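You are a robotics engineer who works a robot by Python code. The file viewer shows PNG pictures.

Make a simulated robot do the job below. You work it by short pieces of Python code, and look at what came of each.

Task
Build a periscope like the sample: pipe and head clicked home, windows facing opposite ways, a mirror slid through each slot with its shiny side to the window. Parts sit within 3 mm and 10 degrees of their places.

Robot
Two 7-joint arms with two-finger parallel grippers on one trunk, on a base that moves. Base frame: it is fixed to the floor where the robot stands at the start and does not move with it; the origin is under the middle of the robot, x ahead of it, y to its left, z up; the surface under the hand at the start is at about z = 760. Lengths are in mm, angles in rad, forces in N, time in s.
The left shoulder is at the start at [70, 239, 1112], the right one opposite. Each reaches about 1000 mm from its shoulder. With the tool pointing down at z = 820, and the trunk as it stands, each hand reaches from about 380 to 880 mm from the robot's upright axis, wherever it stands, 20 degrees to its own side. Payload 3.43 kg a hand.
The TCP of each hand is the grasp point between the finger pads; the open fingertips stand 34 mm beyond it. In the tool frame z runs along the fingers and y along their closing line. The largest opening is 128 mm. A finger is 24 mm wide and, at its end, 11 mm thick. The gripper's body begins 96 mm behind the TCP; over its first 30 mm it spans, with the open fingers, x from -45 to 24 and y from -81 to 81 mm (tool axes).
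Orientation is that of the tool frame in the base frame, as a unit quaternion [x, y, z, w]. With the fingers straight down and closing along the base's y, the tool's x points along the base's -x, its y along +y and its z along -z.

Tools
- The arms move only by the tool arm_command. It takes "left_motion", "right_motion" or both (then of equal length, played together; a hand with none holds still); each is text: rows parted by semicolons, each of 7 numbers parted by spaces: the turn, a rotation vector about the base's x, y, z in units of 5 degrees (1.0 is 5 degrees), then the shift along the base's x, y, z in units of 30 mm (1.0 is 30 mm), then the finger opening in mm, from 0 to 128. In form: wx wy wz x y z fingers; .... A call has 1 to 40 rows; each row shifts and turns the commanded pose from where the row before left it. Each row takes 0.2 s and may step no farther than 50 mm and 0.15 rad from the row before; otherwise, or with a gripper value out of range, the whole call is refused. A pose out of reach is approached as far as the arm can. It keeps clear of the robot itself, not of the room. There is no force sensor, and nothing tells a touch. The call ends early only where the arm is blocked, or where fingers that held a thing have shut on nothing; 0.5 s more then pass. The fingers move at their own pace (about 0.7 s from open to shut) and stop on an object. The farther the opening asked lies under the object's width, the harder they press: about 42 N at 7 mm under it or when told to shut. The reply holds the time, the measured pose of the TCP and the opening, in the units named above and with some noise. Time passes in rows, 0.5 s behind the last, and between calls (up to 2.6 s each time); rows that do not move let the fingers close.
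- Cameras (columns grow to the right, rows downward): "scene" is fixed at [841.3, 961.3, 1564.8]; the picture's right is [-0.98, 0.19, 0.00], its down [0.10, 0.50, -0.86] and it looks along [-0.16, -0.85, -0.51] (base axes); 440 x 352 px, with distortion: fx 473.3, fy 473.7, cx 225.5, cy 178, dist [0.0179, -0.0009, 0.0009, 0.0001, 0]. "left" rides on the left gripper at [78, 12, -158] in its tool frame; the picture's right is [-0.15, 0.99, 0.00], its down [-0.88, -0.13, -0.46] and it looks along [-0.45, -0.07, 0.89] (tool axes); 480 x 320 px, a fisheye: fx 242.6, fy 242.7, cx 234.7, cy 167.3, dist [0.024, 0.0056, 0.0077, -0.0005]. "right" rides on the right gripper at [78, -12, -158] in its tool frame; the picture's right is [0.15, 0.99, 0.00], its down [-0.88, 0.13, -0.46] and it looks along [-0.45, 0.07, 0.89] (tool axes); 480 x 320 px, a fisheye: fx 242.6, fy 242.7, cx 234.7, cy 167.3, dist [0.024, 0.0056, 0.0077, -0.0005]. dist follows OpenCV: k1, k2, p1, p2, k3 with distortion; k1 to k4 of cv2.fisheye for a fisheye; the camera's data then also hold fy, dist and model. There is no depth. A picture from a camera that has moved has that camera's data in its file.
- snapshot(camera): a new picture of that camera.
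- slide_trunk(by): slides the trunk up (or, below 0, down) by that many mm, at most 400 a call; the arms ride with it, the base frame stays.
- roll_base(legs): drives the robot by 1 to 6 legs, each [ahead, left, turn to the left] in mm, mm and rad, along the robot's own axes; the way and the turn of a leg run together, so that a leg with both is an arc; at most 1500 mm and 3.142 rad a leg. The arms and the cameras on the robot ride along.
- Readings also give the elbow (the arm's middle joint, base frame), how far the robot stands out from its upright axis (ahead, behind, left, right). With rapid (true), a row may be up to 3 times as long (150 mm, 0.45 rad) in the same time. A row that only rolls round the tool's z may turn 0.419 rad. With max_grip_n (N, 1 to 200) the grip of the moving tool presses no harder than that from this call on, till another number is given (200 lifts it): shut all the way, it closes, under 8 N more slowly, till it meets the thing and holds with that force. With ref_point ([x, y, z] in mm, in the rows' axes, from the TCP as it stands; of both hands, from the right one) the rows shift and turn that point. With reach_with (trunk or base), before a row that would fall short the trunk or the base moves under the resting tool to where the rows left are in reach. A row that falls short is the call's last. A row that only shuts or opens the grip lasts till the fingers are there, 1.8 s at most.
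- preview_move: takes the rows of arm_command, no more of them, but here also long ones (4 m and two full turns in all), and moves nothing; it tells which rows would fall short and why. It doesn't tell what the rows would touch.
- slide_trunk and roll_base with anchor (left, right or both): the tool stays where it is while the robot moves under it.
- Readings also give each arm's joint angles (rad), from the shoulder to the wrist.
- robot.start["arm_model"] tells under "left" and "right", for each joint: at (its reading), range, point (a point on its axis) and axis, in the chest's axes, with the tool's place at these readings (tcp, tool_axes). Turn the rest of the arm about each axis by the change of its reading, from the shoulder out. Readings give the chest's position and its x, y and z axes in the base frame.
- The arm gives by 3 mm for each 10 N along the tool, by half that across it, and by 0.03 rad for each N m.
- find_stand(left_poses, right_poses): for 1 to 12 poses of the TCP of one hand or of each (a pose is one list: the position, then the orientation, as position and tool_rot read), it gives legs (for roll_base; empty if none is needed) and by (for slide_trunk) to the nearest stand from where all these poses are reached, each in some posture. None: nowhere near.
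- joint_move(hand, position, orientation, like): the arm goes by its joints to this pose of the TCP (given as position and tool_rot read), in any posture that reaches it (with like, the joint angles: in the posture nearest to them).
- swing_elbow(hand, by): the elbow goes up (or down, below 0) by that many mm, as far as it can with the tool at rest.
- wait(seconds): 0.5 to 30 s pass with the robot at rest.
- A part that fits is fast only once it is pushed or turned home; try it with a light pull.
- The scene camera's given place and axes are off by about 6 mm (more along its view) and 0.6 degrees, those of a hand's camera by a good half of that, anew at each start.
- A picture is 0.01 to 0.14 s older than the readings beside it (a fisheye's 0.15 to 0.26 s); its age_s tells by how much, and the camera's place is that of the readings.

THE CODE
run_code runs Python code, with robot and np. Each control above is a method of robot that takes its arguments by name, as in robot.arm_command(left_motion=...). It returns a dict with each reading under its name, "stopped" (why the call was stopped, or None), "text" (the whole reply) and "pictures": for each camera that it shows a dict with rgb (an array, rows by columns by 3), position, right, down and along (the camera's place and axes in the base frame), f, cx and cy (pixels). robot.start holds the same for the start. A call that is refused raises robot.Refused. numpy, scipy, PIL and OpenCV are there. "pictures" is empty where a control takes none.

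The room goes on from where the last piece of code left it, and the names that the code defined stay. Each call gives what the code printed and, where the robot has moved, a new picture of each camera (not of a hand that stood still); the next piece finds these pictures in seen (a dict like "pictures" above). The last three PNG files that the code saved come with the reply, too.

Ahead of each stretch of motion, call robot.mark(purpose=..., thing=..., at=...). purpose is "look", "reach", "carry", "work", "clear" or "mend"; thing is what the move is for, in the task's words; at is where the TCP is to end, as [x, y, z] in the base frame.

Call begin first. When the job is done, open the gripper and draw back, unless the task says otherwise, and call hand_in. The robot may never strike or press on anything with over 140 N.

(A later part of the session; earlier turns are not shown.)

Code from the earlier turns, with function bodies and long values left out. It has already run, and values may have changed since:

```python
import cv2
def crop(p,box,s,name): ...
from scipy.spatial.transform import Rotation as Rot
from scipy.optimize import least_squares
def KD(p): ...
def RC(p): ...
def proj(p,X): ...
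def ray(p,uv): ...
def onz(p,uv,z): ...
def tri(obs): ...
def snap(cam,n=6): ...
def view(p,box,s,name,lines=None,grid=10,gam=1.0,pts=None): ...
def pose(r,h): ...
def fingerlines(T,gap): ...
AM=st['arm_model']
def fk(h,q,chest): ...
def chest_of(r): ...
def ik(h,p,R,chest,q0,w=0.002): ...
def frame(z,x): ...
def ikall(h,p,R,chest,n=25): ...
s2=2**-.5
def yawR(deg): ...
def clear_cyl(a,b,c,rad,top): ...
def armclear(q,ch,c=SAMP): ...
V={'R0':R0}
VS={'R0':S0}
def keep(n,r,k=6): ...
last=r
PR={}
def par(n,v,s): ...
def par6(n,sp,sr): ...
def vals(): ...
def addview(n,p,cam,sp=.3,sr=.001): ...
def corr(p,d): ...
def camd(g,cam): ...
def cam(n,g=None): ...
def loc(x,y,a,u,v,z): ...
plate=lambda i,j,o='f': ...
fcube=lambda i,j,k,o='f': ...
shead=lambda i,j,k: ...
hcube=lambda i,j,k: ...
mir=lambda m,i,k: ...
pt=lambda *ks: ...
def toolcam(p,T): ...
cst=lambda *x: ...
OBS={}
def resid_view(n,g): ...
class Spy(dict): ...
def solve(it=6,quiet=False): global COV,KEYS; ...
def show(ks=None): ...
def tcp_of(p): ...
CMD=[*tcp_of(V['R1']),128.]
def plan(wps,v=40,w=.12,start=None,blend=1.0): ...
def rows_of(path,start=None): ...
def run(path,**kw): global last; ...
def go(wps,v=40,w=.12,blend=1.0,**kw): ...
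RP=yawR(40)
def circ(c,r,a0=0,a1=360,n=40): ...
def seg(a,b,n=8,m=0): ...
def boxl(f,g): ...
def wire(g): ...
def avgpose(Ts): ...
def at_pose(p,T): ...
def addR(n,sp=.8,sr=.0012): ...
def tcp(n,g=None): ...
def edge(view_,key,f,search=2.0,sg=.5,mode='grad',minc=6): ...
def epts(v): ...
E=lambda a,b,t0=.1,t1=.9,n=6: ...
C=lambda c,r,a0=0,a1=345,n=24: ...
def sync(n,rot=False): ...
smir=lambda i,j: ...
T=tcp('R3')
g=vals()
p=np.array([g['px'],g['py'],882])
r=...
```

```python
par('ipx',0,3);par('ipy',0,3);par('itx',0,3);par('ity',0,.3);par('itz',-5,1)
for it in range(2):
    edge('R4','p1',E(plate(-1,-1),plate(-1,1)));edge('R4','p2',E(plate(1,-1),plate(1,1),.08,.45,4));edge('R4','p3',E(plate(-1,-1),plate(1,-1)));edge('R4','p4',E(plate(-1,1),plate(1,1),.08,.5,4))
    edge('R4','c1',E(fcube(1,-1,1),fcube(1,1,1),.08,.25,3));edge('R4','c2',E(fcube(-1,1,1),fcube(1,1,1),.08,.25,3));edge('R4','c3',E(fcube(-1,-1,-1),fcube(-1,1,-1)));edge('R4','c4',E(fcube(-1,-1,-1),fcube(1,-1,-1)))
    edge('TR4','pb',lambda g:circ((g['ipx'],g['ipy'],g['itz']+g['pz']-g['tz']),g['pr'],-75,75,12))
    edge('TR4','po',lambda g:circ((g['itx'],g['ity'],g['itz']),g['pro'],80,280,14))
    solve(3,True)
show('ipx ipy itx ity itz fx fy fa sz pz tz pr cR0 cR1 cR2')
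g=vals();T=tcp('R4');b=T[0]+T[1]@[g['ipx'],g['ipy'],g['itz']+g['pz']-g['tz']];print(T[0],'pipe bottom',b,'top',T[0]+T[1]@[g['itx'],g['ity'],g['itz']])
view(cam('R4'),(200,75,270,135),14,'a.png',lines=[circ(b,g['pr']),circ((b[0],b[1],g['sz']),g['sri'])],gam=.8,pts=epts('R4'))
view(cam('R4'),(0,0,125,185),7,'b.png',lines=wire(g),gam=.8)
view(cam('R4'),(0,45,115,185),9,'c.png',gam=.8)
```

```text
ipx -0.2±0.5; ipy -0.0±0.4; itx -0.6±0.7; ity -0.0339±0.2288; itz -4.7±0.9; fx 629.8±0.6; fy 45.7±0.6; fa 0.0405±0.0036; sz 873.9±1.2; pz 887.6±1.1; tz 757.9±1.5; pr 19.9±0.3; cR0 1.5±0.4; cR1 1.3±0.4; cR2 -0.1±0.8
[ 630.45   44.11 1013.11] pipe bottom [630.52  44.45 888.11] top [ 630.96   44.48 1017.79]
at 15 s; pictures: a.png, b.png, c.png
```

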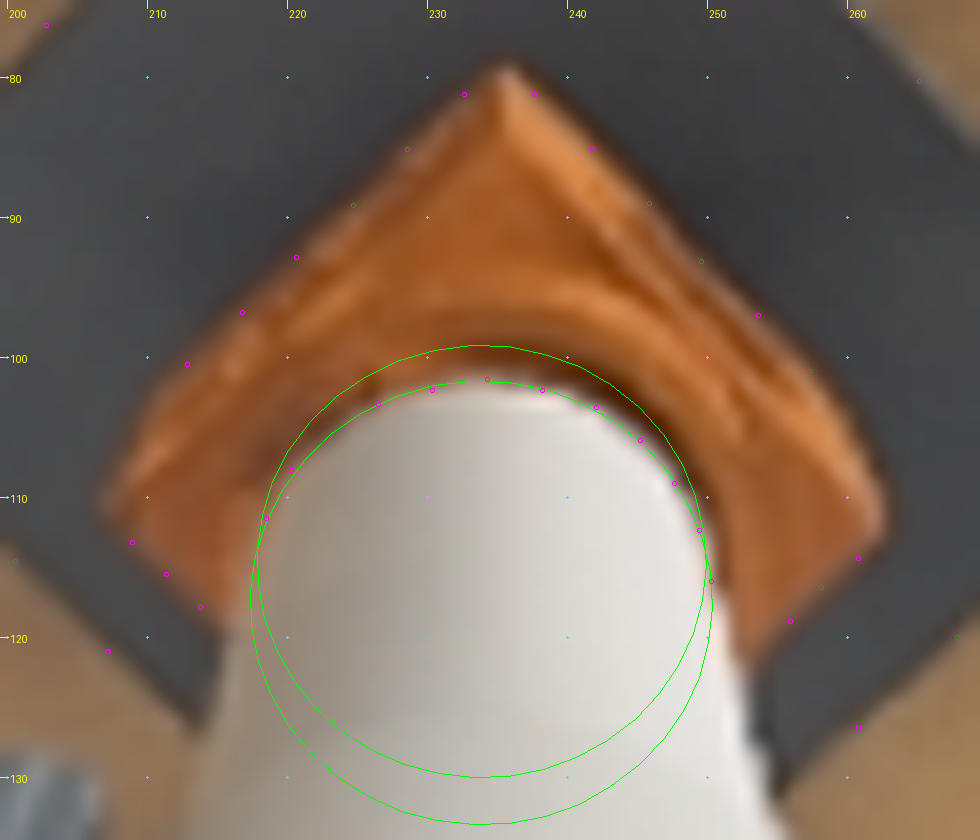

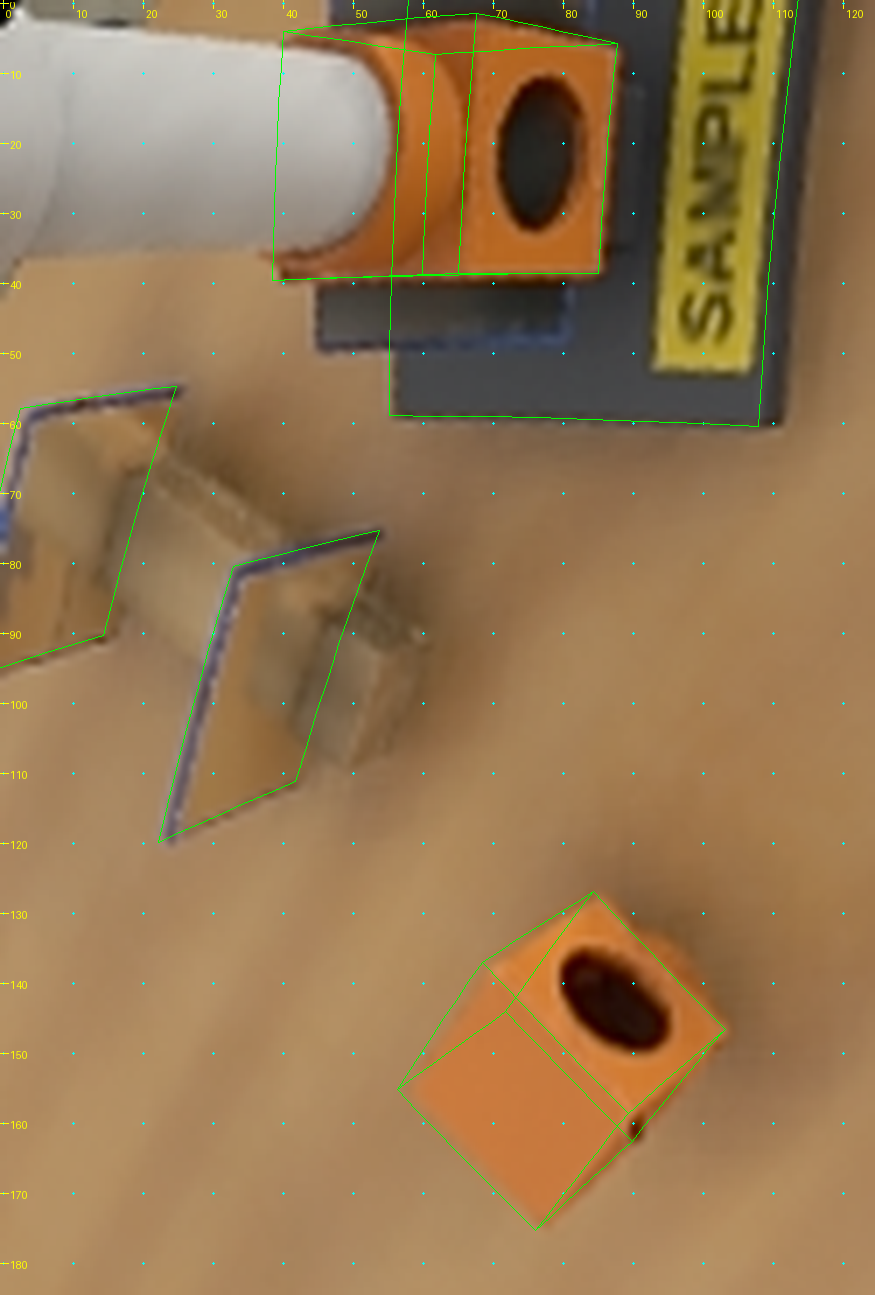

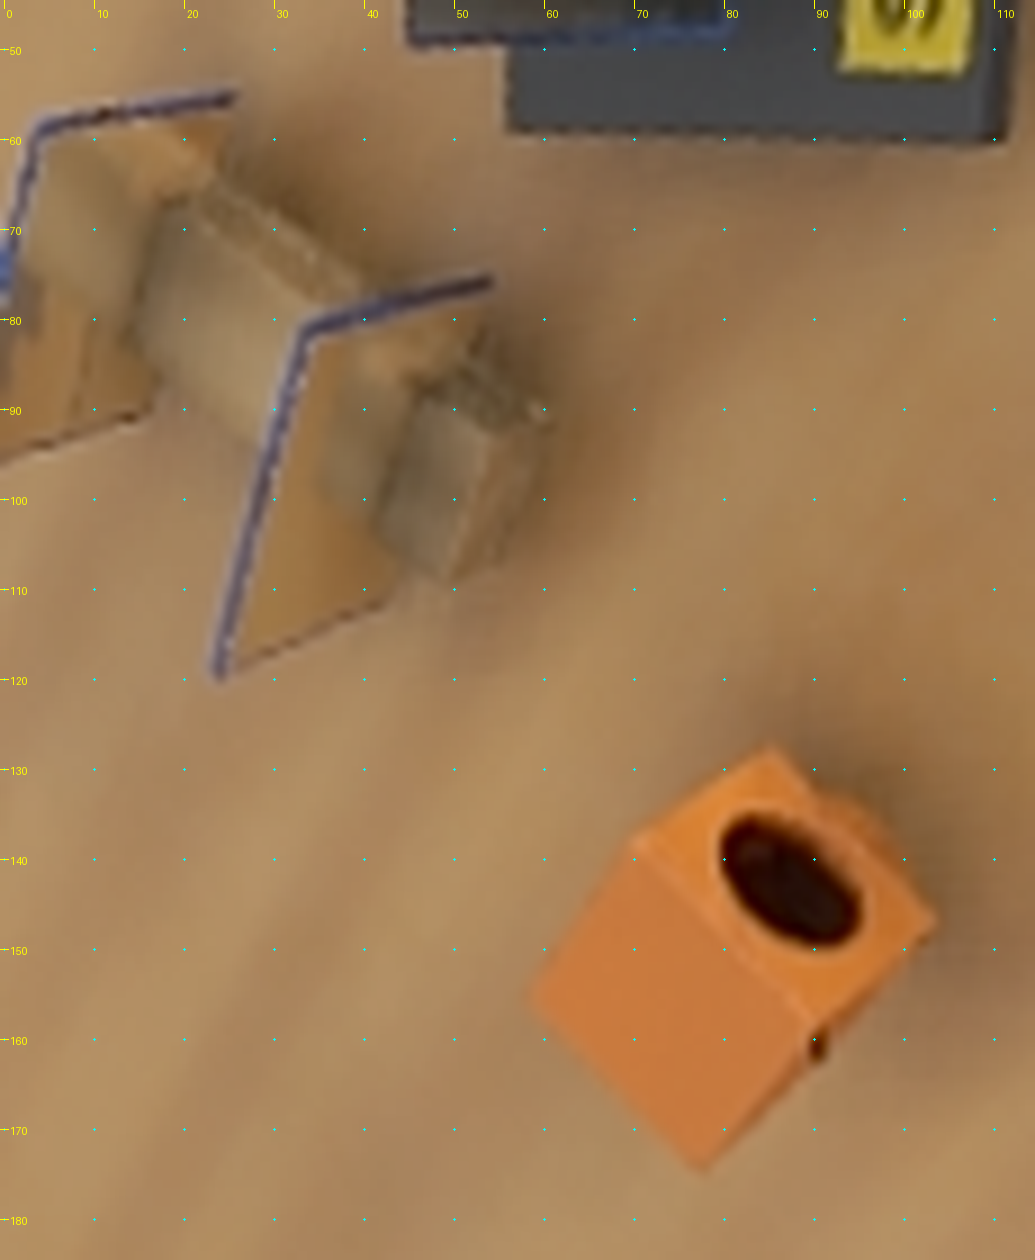

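```python
OBS['R4']=[(mir('m1',-1,1),(33.5,81)),(mir('m1',-1,-1),(54.3,75.7)),(mir('m1',1,1),(23.5,120)),(mir('m2',-1,1),(3.6,58.7)),(mir('m2',-1,-1),(25.8,55.2)),(hcube(-1,-1,-1),(85,127.2)),(hcube(-1,1,-1),(103.8,146.5)),(hcube(1,1,1),(77.5,175)),(hcube(1,-1,1),(57.8,155.5)),(hcube(-1,-1,1),(70,138)),(plate(1,1,'s'),(55.7,59.2)),(plate(-1,1,'s'),(108.5,60.4)),(fcube(-1,-1,-1,'s'),(88.2,6))]
solve(3)
g=vals();T=tcp('R4');b=T[0]+T[1]@[g['ipx'],g['ipy'],g['itz']+g['pz']-g['tz']]
sync('R4');xy=T[0][:2]+np.array([g['fx'],g['fy']])-b[:2];print(xy,T[0],b)
robot.mark(purpose='carry',thing='pipe',at=[*xy,978])
r=run([(np.r_[xy,z],RP,36) for z in(1008,1003,999,995,990,984,978)])
keep('R5',r);addR('R5');print(tcp('R5')[0],tcp_of(V['R5'])[0])
view(cam('R5'),(170,45,300,205),7,'a.png',lines=wire(vals())[:12]+wire(vals())[48:-3],gam=.8)
view(VS['R5'],(195,120,275,285),7,'c.png')
```

```text
{'S': 0.43, 'L0': 0.56, 'R0': 0.79, 'R1': 0.67, 'L1': 0.67, 'TR': 0.6, 'TL': 0.87, 'R2': 0.67, 'R3': 0.58, 'R4': 0.54, 'TR4': 0.82}
[629.87  45.39] [ 630.35   43.94 1013.87] [630.54  44.21 888.92]
t 16.9 stopped None | cmd [629.87  45.39 978.  ] read-cmd [1.43 0.71 1.1 ] mrad [ 0.    0.   -0.25] gap 46.6
   q [1.236, 0.517, -1.635, 1.936, -1.93, 1.463, -1.944] elbow [701.4, -284.4, 1264.7] chest [131.8, -87.0, 1394.6]
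[631.04  45.96 978.54] [630.78  45.82 977.97]
at 17 s; pictures: scene, right, a.png, c.png
```

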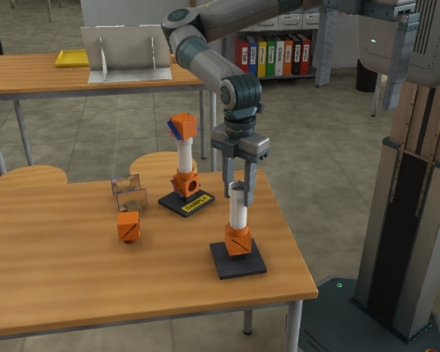

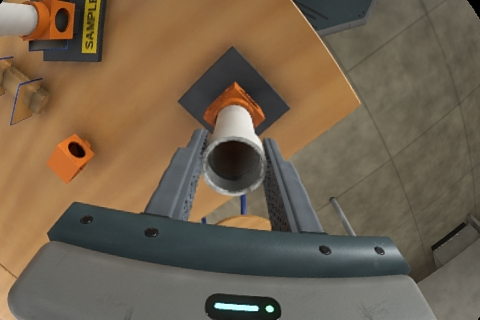

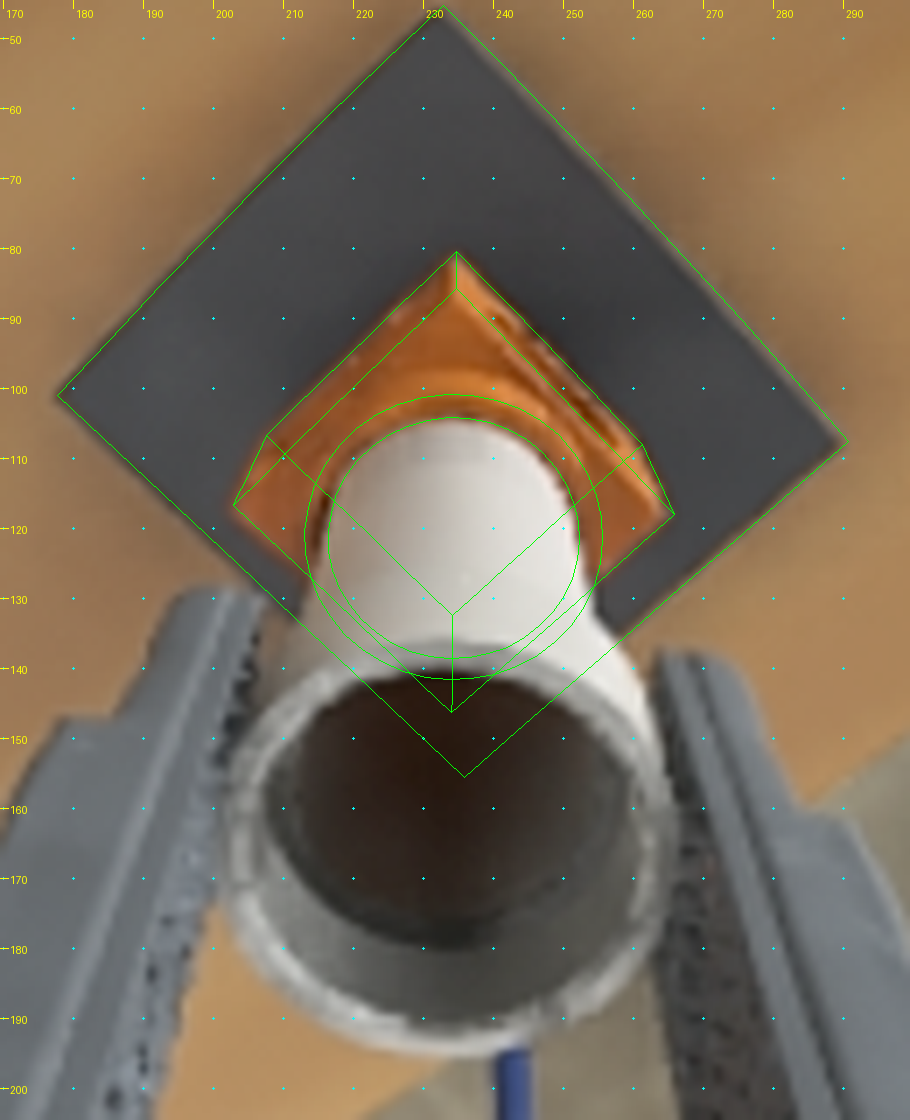

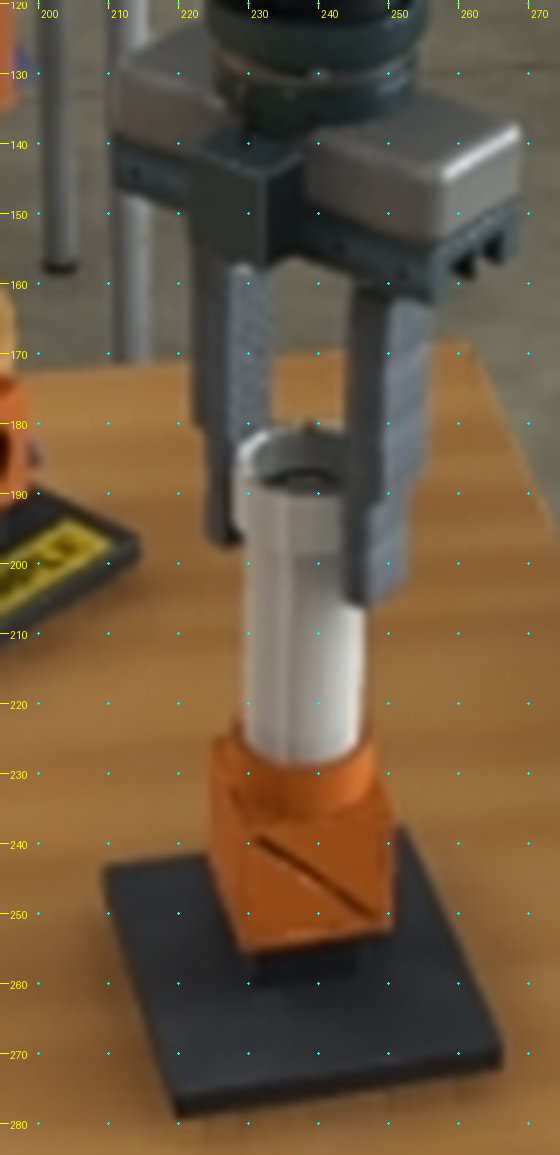

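```python
robot.mark(purpose='work',thing='pipe',at=[*xy,977])
r=run([(np.r_[xy,z],RP,36) for z in(974,971,968)])
keep('R6',r);addR('R6');print(tcp('R6')[0],tcp_of(V['R6'])[0])
def relmove(a,b,X,win=15):
    """shift of the camera between views a and b, from known points X"""
    ca=cam(a);X=np.array(X);u=proj(ca,X).astype(np.float32)
    ga,gb=[cv2.cvtColor(V[k]['rgb'],cv2.COLOR_RGB2GRAY) for k in(a,b)]
    gb=np.clip(gb*(ga.mean()/gb.mean()),0,255).round().astype(np.uint8)
    u2,ok,_=cv2.calcOpticalFlowPyrLK(ga,gb,u[:,None],None,winSize=(win,win),maxLevel=2,criteria=(3,50,.001));u2=u2[:,0]
    s=least_squares(lambda d:np.r_[(proj(corr(ca,d),X)-u2).ravel()/.15,d[3:]/.004],np.zeros(6),loss='soft_l1',x_scale=[1,1,1,.003,.003,.003])
    Ta,Tb=tcp_of(ca),tcp_of(corr(ca,s.x))
    return Tb[0]-Ta[0],Rot.from_matrix(Tb[1]@Ta[1].T).as_rotvec()*1e3,round(float(np.sqrt((s.fun**2).mean())*.15),2)
def flow(a,b,uv,win=15,W=None):
    W=W or V
    ga,gb=[cv2.cvtColor(W[k]['rgb'],cv2.COLOR_RGB2GRAY) for k in(a,b)];u=np.array(uv,np.float32)
    gb=np.clip(gb*(ga.mean()/gb.mean()),0,255).round().astype(np.uint8)
    return cv2.calcOpticalFlowPyrLK(ga,gb,u[:,None],None,winSize=(win,win),maxLevel=1,criteria=(3,50,.001))[0][:,0]-u
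g=vals()
XS=[f(g) for f in(plate(-1,-1),plate(1,-1),plate(-1,1),fcube(-1,-1,-1),fcube(1,-1,1),fcube(-1,1,1),mir('m1',-1,1),mir('m1',-1,-1),plate(1,1,'s'),plate(-1,1,'s'),hcube(-1,0,0),pt('t1x','t1y','tz'))]
print(relmove('R4','R5',XS),relmove('R5','R6',XS));print(flow('R4','R6',[(233,140),(215,186),(250,187)]))
```

```text
t 17.8 stopped None | cmd [629.87  45.39 968.  ] read-cmd [ 1.53  0.71 11.  ] mrad [-1.88 -0.68 -2.13] gap 46.6
   q [1.234, 0.515, -1.635, 1.929, -1.93, 1.461, -1.95] elbow [701.4, -284.4, 1264.7] chest [128.9, -88.8, 1394.7]
[631.13  46.01 978.48] [630.85  45.91 977.96]
(array([  0.04,   2.95, -34.98]), array([-4.84,  2.31,  0.93]), 0.27) (array([ 0.72, -0.83, -0.46]), array([ 1.09,  3.02, -0.07]), 0.15)
[[ 0.12 -0.29]
 [-0.13 -0.48]
 [ 0.21 -0.21]]
at 18 s; pictures: scene
```

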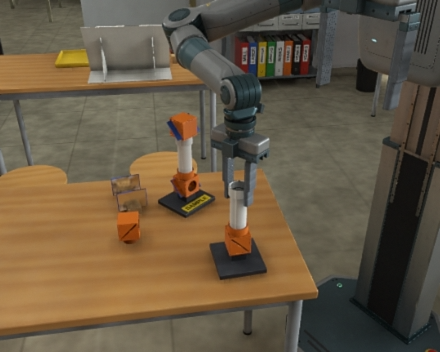

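```python
g=vals()
zs=(961,983.2)
view(cam('R2'),(0,65,110,160),10,'a.png',lines=[circ((g['sx'],g['sy'],z),24.2) for z in zs]+[circ((g['sx'],g['sy'],g['sz']),r_) for r_ in(25,)],gam=1.5)
def scam(n): 
    c=cam('S');c['rgb']=VS[n]['rgb'];return c
Ls=[circ((g[o+'x'],g[o+'y'],z),24.2,0,170) for z in zs for o in'fs']
view(scam('R6'),(160,125,260,235),10,'b.png',lines=Ls)
view(scam('R6'),(160,125,260,235),10,'c.png')
```

```text
at 18 s; pictures: a.png, b.png, c.png
```

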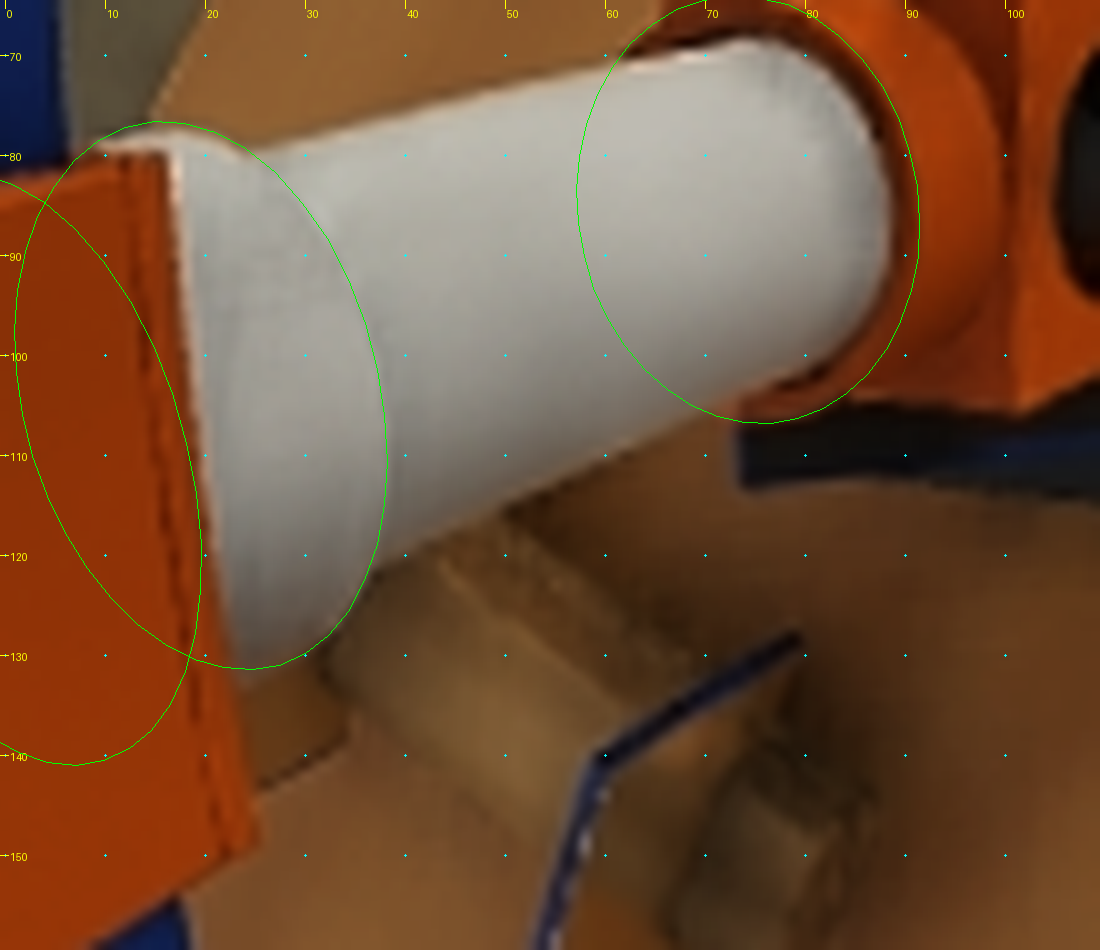

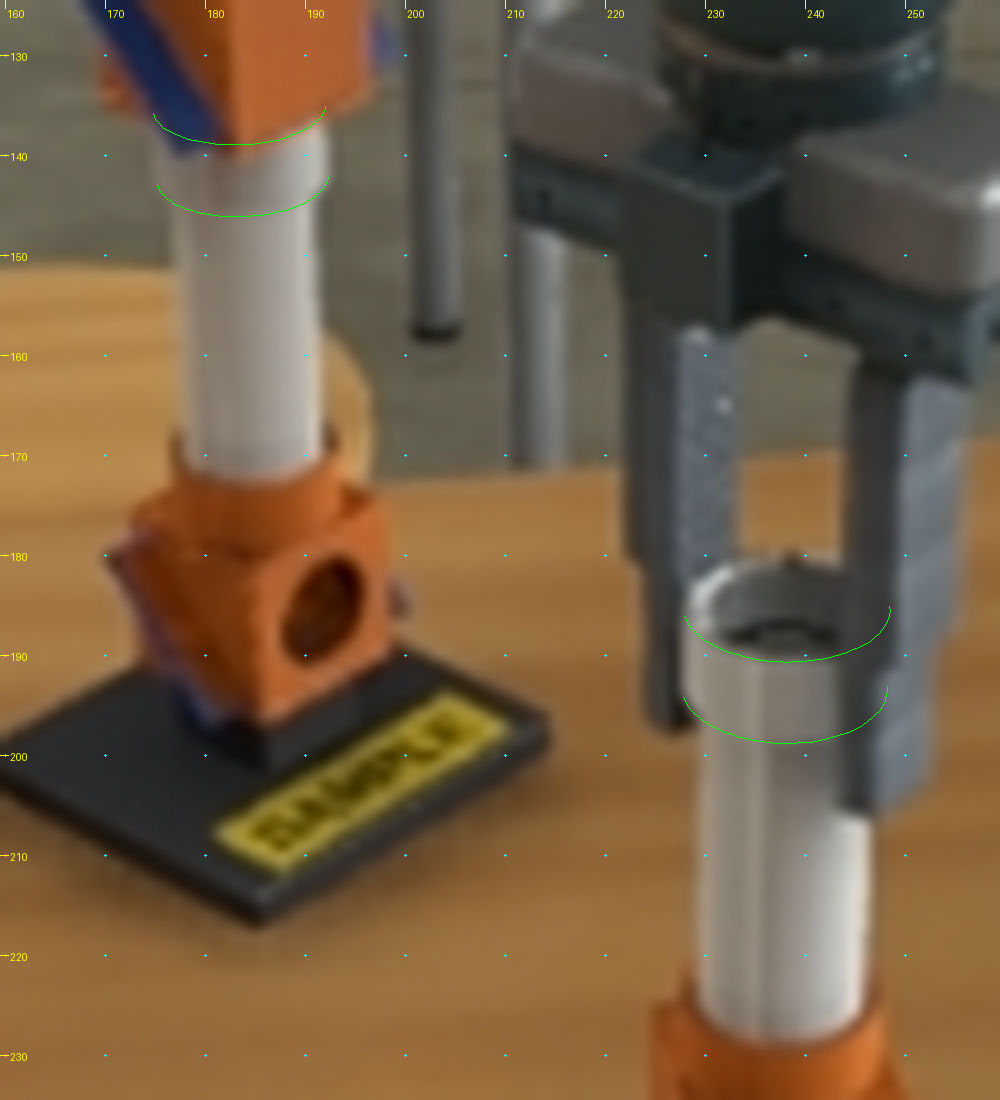

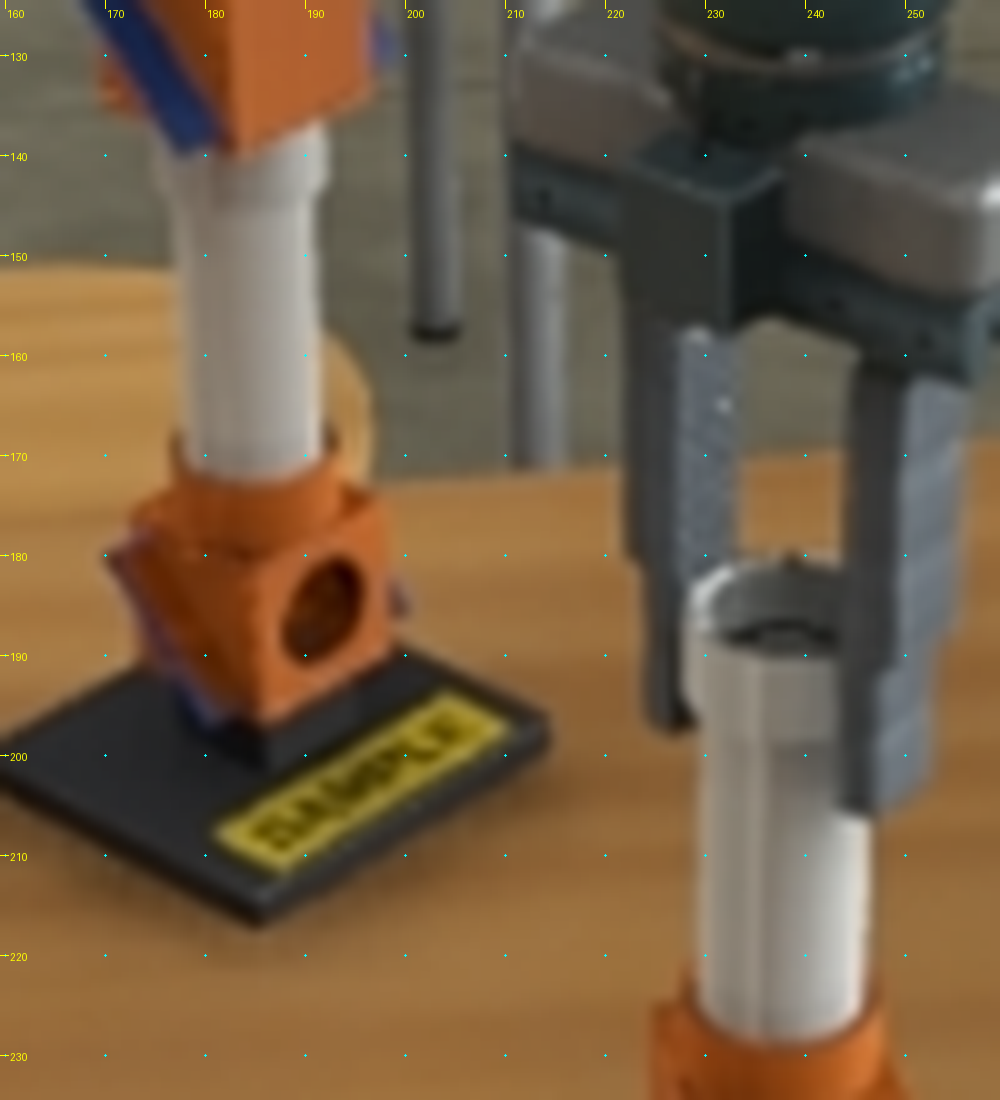

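```python
robot.mark(purpose='work',thing='pipe',at=[*xy,981])
r=run([(np.r_[xy,973],RP,36)])
keep('R7',r,4);print(relmove('R6','R7',XS),flow('R6','R7',[(266,270),(219.5,277),(209,243)],9,VS))
if r['right_position'][2]<980.2:
    r=run([(np.r_[xy,z],RP,36) for z in(978,981.5)])
    keep('R8',r,4);print(relmove('R6','R8',XS[:6]),relmove('R6','R8',XS[6:]),flow('R6','R8',[(266,270),(219.5,277),(209,243),(232,185)],9,VS));print(flow('R6','R8',[(233,140),(215,186),(250,187)]))
```

```text
t 18.4 stopped None | cmd [629.87  45.39 973.  ] read-cmd [1.53 0.71 6.  ] mrad [ 0.68 -1.88 -2.13] gap 46.5
   q [1.234, 0.515, -1.635, 1.934, -1.932, 1.463, -1.944] elbow [701.4, -284.4, 1264.7] chest [131.6, -88.0, 1394.4]
(array([ 0.16, -0.14,  0.24]), array([ 1.43, -2.18, -1.58]), 0.07) [[-0.    0.01]
 [-0.    0.01]
 [ 0.02  0.01]]
t 19.0 stopped None | cmd [629.87  45.39 981.5 ] read-cmd [ 1.63  0.71 -2.5 ] mrad [ 0.68 -1.88 -2.13] gap 46.5
   q [1.236, 0.518, -1.635, 1.941, -1.934, 1.464, -1.939] elbow [703.4, -282.2, 1266.6] chest [131.8, -87.3, 1393.3]
(array([0.27, 0.04, 0.24]), array([ 0.45, -1.33, -1.47]), 0.06) (array([ 0.09, -0.17,  0.22]), array([ 1.85, -2.62, -1.76]), 0.1) [[ 0.01 -0.01]
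 [-0.12 -0.01]
 [-0.01  0.01]
 [ 0.07 -0.01]]
[[-0.08 -0.08]
 [ 0.05  0.04]
 [ 0.23 -0.04]]
at 19 s; pictures: scene
```

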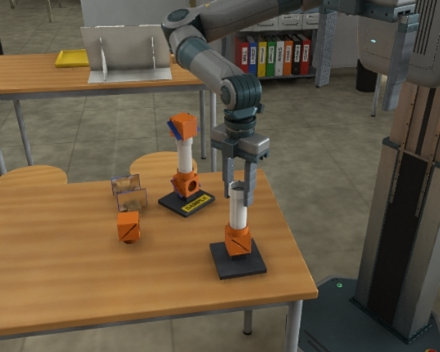

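```python
SAMP=np.array([g['sx'],g['sy']]);FOOT=np.array([g['fx'],g['fy']])
def handpts(gap):
    P=[(x,y,z) for x in(-45,-10,24) for y in np.linspace(-81,81,9) for z in(-96,-126,-150)]
    P+=[(x,s*(gap/2+t),z) for x in(-12,12) for s in(-1,1) for t in(0,11) for z in(34,17,0)]+[(x,s*(gap/2+t),z) for x in(-12,12) for s in(-1,1) for t in(0,17) for z in(-10,-40,-70,-96)]
    P+=[(78+a,-12+b,-158+c) for a in(-20,20) for b in(-25,25) for c in(-30,10)]
    return np.array(P,float)
def cyl(P,c,rad,top): return np.hypot(np.maximum(np.linalg.norm(P[:,:2]-c,axis=1)-rad,0),np.maximum(P[:,2]-top,0)).min()
def check(path,ftop=984,frad=25,every=2):
    q=np.array(last['right_joint angles']);ch=chest_of(last);rg=np.array(AM['right']['range'])
    for i,(p,R,gp) in enumerate(path):
        q,e,er=ik('right',p,R,ch,q,.01);J=fk('right',q,ch)[2];H=handpts(gp)@R.T+p
        if i%every==0 or i==len(path)-1:
            print(i,p.round(0),'err',round(e,1),'margin',np.min(np.minimum(q-rg[:,0],rg[:,1]-q)).round(2),'elbow',J[3].round(0),'forearm axis to sample/own',int(clear_cyl(J[3],J[5],SAMP,48,1040)),int(clear_cyl(J[3],J[5],FOOT,frad,ftop)),'hand',int(cyl(H,SAMP,50,1040)),int(cyl(H,FOOT,frad,ftop)))
    print(q,robot.preview_move(right_motion=rows_of(path))['text'])
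RH=yawR(np.degrees(g['ha']))
robot.mark(purpose='clear',thing='pipe',at=[*xy,1050])
r=run([(np.r_[xy,979],RP,60),(np.r_[xy,980],RP,72)])
path=plan([(np.r_[xy,1055],RP,80),((760,-15,1045),yawR(20),80),((g['hx'],g['hy'],950),RH,80),((g['hx'],g['hy'],900),RH,80)],blend=.8)
check(path)
```

```text
t 20.2 stopped None | cmd [629.87  45.39 980.  ] read-cmd [-0.97 -0.19 -1.9 ] mrad [ 0.68 -1.88 -2.13] gap 71.8
   q [1.236, 0.518, -1.637, 1.943, -1.934, 1.464, -1.937] elbow [703.4, -282.2, 1266.6] chest [131.6, -86.8, 1393.7]
0 [630.  45. 998.] err 0.0 margin 0.53 elbow [ 707. -281. 1274.] forearm axis to sample/own 223 249 hand 179 13
2 [ 645.   38. 1051.] err 0.0 margin 0.47 elbow [ 714. -292. 1306.] forearm axis to sample/own 260 302 hand 187 32
4 [ 713.    7. 1049.] err 0.0 margin 0.5 elbow [ 712. -330. 1311.] forearm axis to sample/own 260 307 hand 146 39
6 [ 780.  -26. 1031.] err 0.0 margin 0.54 elbow [ 707. -354. 1308.] forearm axis to sample/own 246 316 hand 121 102
8 [839. -59. 990.] err 0.0 margin 0.61 elbow [ 702. -361. 1292.] forearm axis to sample/own 216 319 hand 104 172
10 [891. -88. 945.] err 0.0 margin 0.69 elbow [ 699. -351. 1272.] forearm axis to sample/own 185 332 hand 104 207
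12 [897. -92. 900.] err 0.0 margin 0.76 elbow [ 694. -337. 1250.] forearm axis to sample/own 152 314 hand 90 193
[ 1.16  0.64 -1.53  1.14 -1.79  1.25 -2.12] every row is in reach
at 20 s; pictures: scene, right
```

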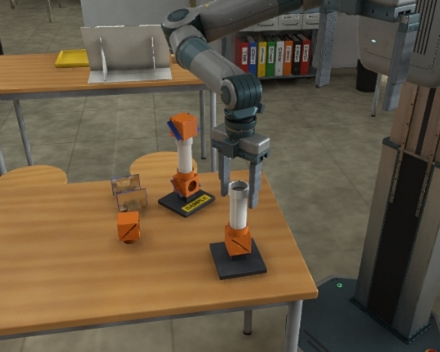

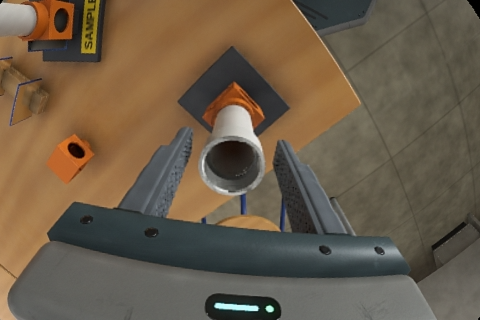

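```python
keep('R9',r);addR('R9')
robot.mark(purpose='reach',thing='head',at=[g['hx'],g['hy'],900])
r=run(path);keep('R10',r);addR('R10')
view(cam('R10'),(0,0,300,220),5,'a.png',lines=wire(vals())[:-3],gam=.8,grid=20)
view(cam('R10'),(50,65,170,160),11,'b.png',gam=.8)
view(cam('R10'),(195,85,275,165),12,'c.png',gam=.8)
```

```text
t 23.4 stopped None | cmd [896.96 -91.81 900.  ] read-cmd [ 0.04 -0.29 -2.2 ] mrad [-1.92  4.04  4.21] gap 79.4
   q [1.161, 0.649, -1.532, 1.166, -1.798, 1.253, -2.112] elbow [692.6, -340.2, 1245.7] chest [132.3, -87.4, 1392.9]
at 23 s; pictures: scene, right, a.png, b.png, c.png
```

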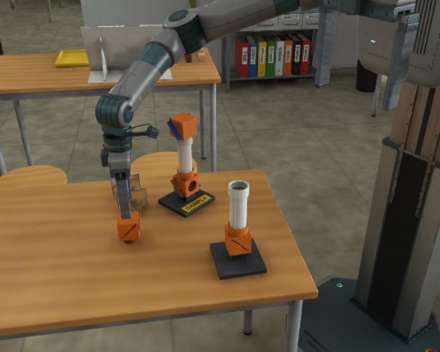

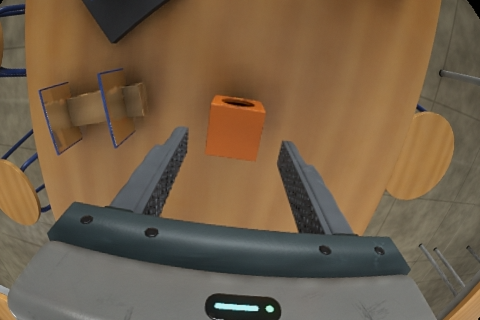

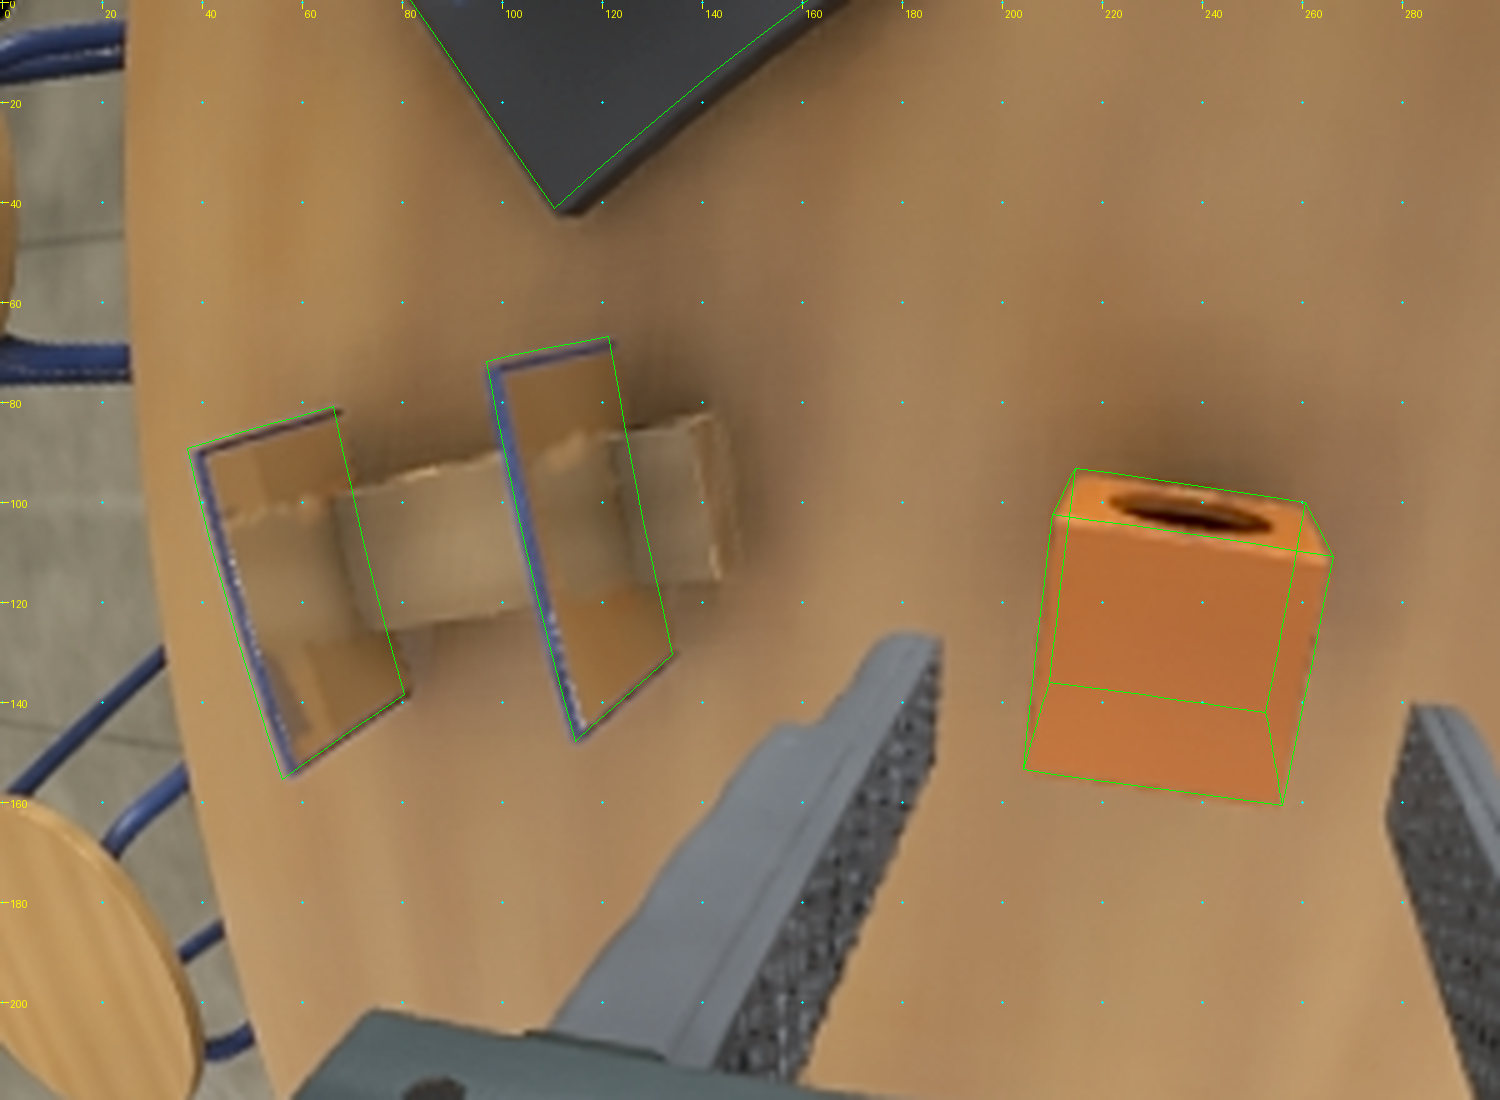

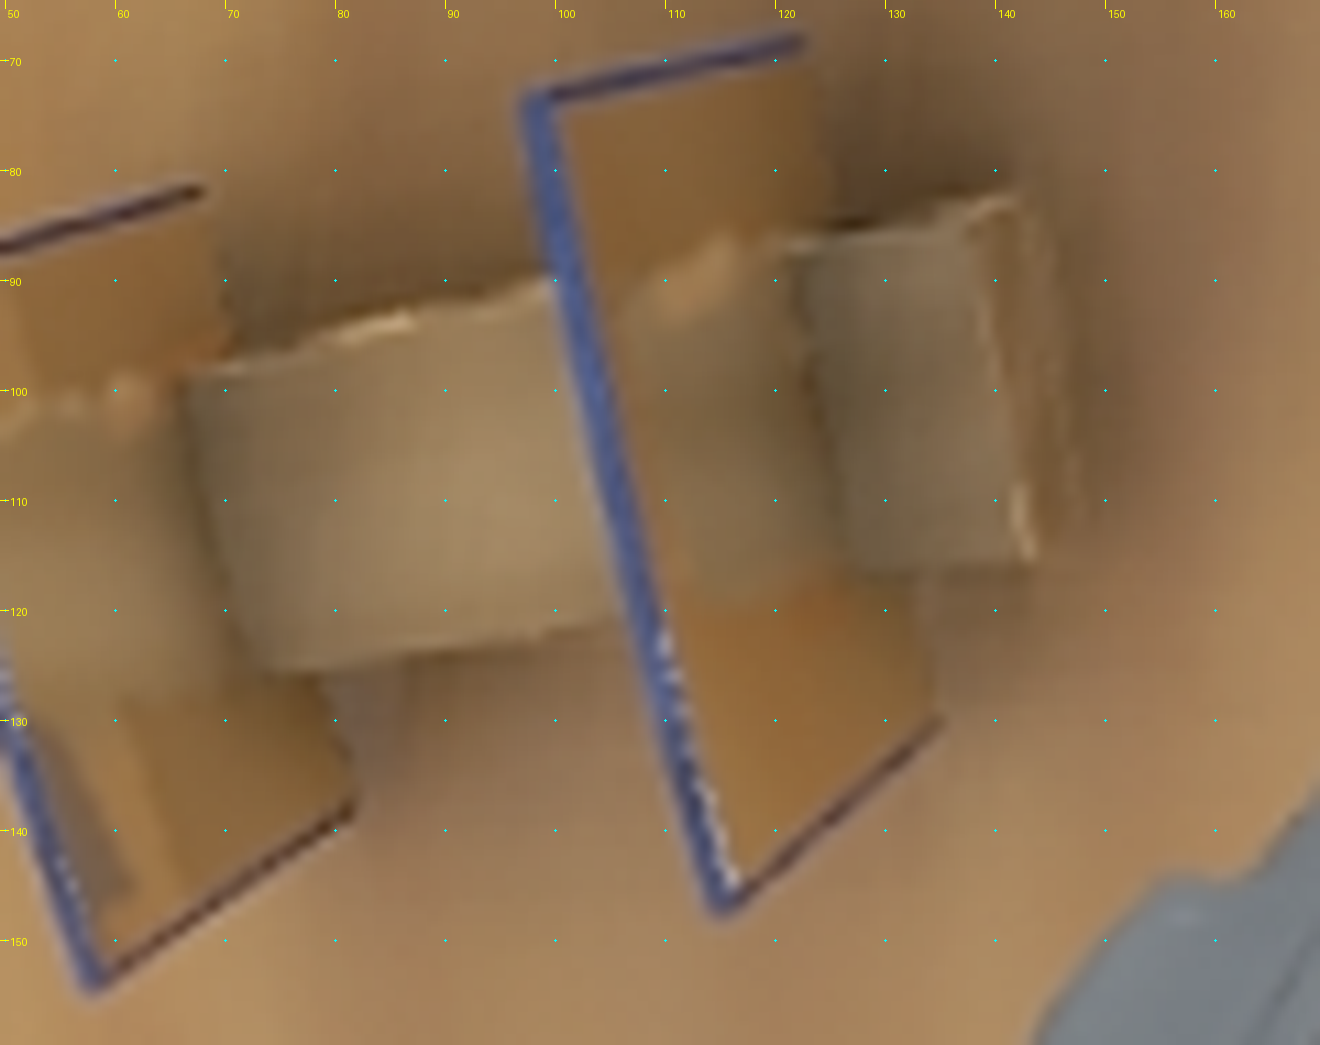

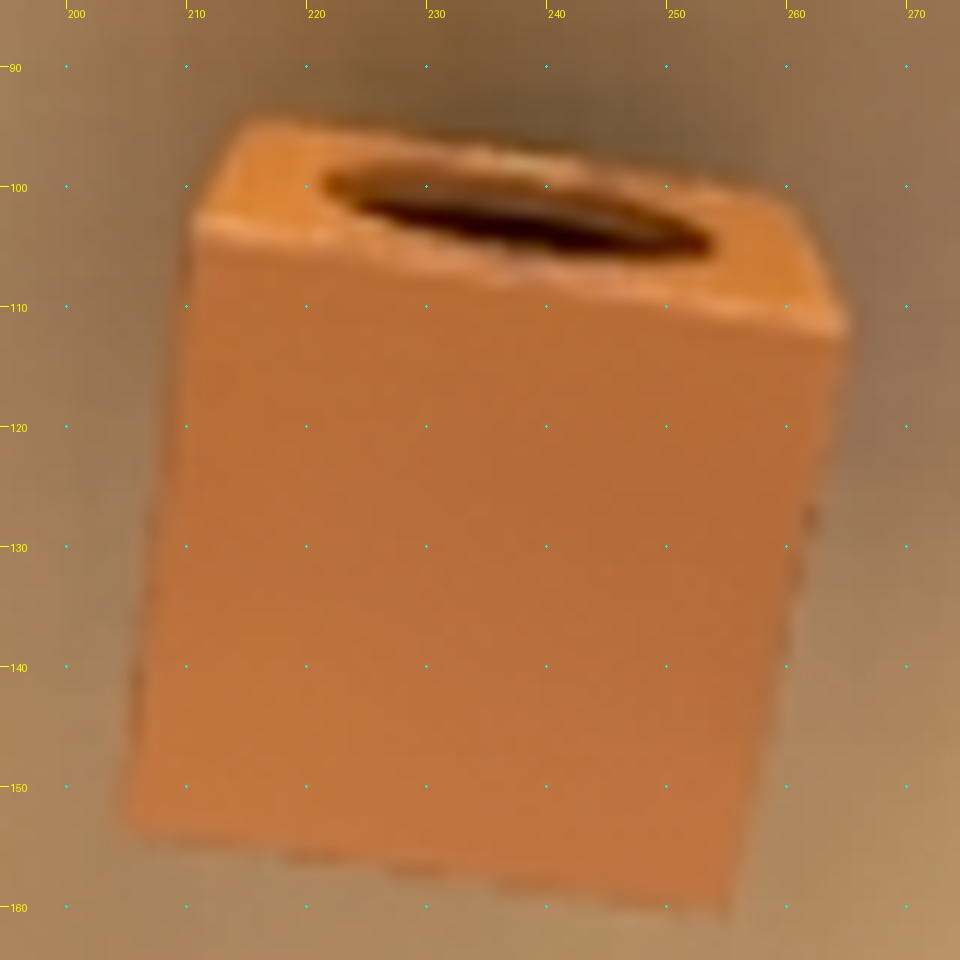

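```python
par('qx',630,5);par('qy',45.7,5);par('qz',983,5)
OBS['R10']=[(mir('m1',-1,1),(98.2,72.8)),(mir('m1',-1,-1),(122.3,67.7)),(mir('m1',1,1),(115,148.2)),(mir('m1',1,-1),(134.7,130.8)),(mir('m2',-1,1),(39,90)),(mir('m2',-1,-1),(67.7,81.4)),(mir('m2',1,1),(58.2,155)),(mir('m2',1,-1),(81.7,138.6)),(plate(1,1,'s'),(111.2,42.2))]
solve(2,True)
for it in range(2):
    edge('R10','h1',E(hcube(-1,-1,1),hcube(1,-1,1)),minc=4);edge('R10','h2',E(hcube(-1,1,1),hcube(1,1,1)),minc=4);edge('R10','h3',E(hcube(1,-1,1),hcube(1,1,1)),minc=4);edge('R10','h4',E(hcube(-1,-1,-1),hcube(-1,1,-1)))
    v='R9'
    edge(v,'p1',E(plate(-1,-1),plate(-1,1)));edge(v,'p2',E(plate(1,-1),plate(1,1),.08,.4,4));edge(v,'p3',E(plate(-1,-1),plate(1,-1)));edge(v,'p4',E(plate(-1,1),plate(1,1),.08,.5,4))
    edge(v,'c3',E(fcube(-1,-1,-1),fcube(-1,1,-1)));edge(v,'c4',E(fcube(-1,-1,-1),fcube(1,-1,-1)))
    edge(v,'po',C(pt('qx','qy','qz'),'pro',-60,140,16));edge(v,'pi',C(pt('qx','qy','qz'),'pri',0,340,18),1.5)
    solve(3)
show()
view(cam('R9'),(170,45,300,205),7,'a.png',gam=.8,pts=epts('R9'))
sync('R10');g=vals();RH=yawR(np.degrees(g['ha']));print(CMD[0])
robot.mark(purpose='reach',thing='head',at=[g['hx'],g['hy'],812])
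r=go([((g['hx'],g['hy'],865),RH,74),((g['hx'],g['hy'],812),RH,68)],v=25)
keep('R11',r);addR('R11')
view(cam('R11'),(0,40,300,230),5,'b.png',lines=wire(vals())[:-3],gam=.8,grid=20)
```

```text
{'S': 0.47, 'L0': 0.6, 'R0': 0.79, 'R1': 0.69, 'L1': 0.71, 'TR': 0.59, 'TL': 0.89, 'R2': 0.67, 'R3': 0.61, 'R4': 0.5, 'TR4': 0.82, 'R9': 1.22, 'R10': 0.56}
{'S': 0.48, 'L0': 0.59, 'R0': 0.79, 'R1': 0.68, 'L1': 0.71, 'TR': 0.59, 'TL': 0.89, 'R2': 0.69, 'R3': 0.59, 'R4': 0.5, 'TR4': 0.82, 'R9': 0.93, 'R10': 0.58}
cS0 1.3±3.9; cS3 -0.0048±0.0030; cS1 2.6±3.9; cS4 0.0009±0.0031; cS2 -0.9±3.1; cS5 -0.0064±0.0023; cL0 3.6±0.6; cL3 -0.0071±0.0030; cL1 2.4±0.7; cL4 0.0028±0.0025; cL2 6.4±0.8; cL5 -0.0070±0.0023; cR0 1.6±0.4; cR3 0.0023±0.0014; cR1 1.4±0.4; cR4 -0.0014±0.0014; cR2 -0.2±0.7; cR5 0.0013±0.0018; tz 757.1±1.4; fx 630.2±0.5; fy 45.6±0.5; fa 0.0406±0.0031; plx 118.1±0.3; ply 129.1±0.4; plz 772.1±1.1; a 53.7±0.3; ay 54.0±0.2; ah 54.2±0.5; fz 826.2±1.0; sz 873.3±1.1; sri 20.2±0.2; sro 24.0±3.0; sx 725.1±0.7; sy -244.8±0.6; sa -0.9014±0.0033; shz 1038.9±1.0; px 629.9±0.5; py -77.8±0.5; pz 886.9±1.0; pro 24.2±0.1; pri 20.3±0.1; pr 19.9±0.3; hx 898.1±0.8; hy -92.2±0.7; ha -0.0419±0.0071; hz 828.4±1.2; ml 85.3±0.4; mw 60.1±0.5; mz 823.7±1.2; m1x 887.0±0.9; m1y -231.3±0.8; m1a 0.1894±0.0074; m2x 904.3±1.0; m2y -319.2±1.1; m2a 0.1849±0.0116; t1x 463.4±1.2; t1y 186.1±1.3; t2x 447.0±1.4; t2y -405.7±1.7; smu -0.6±0.4; smn 0.2±1.6; smd 0.0±0.4; ipx -0.3±0.5; ipy -0.1±0.4; itx -0.6±0.7; ity -0.0484±0.2276; itz -4.6±0.9; qx 630.5±0.6; qy 46.1±0.6; qz 982.3±1.2
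[896.99 -92.25 899.07]
t 24.9 stopped None | cmd [898.11 -92.23 812.  ] read-cmd [-0.01 -0.77  0.7 ] mrad [ 1.96 -2.04 -2.05] gap 67.6
   q [1.051, 0.546, -1.536, 0.935, -1.803, 1.115, -2.215] elbow [678.7, -305.5, 1202.7] chest [132.2, -87.4, 1392.9]
at 25 s; pictures: scene, right, a.png, b.png
```

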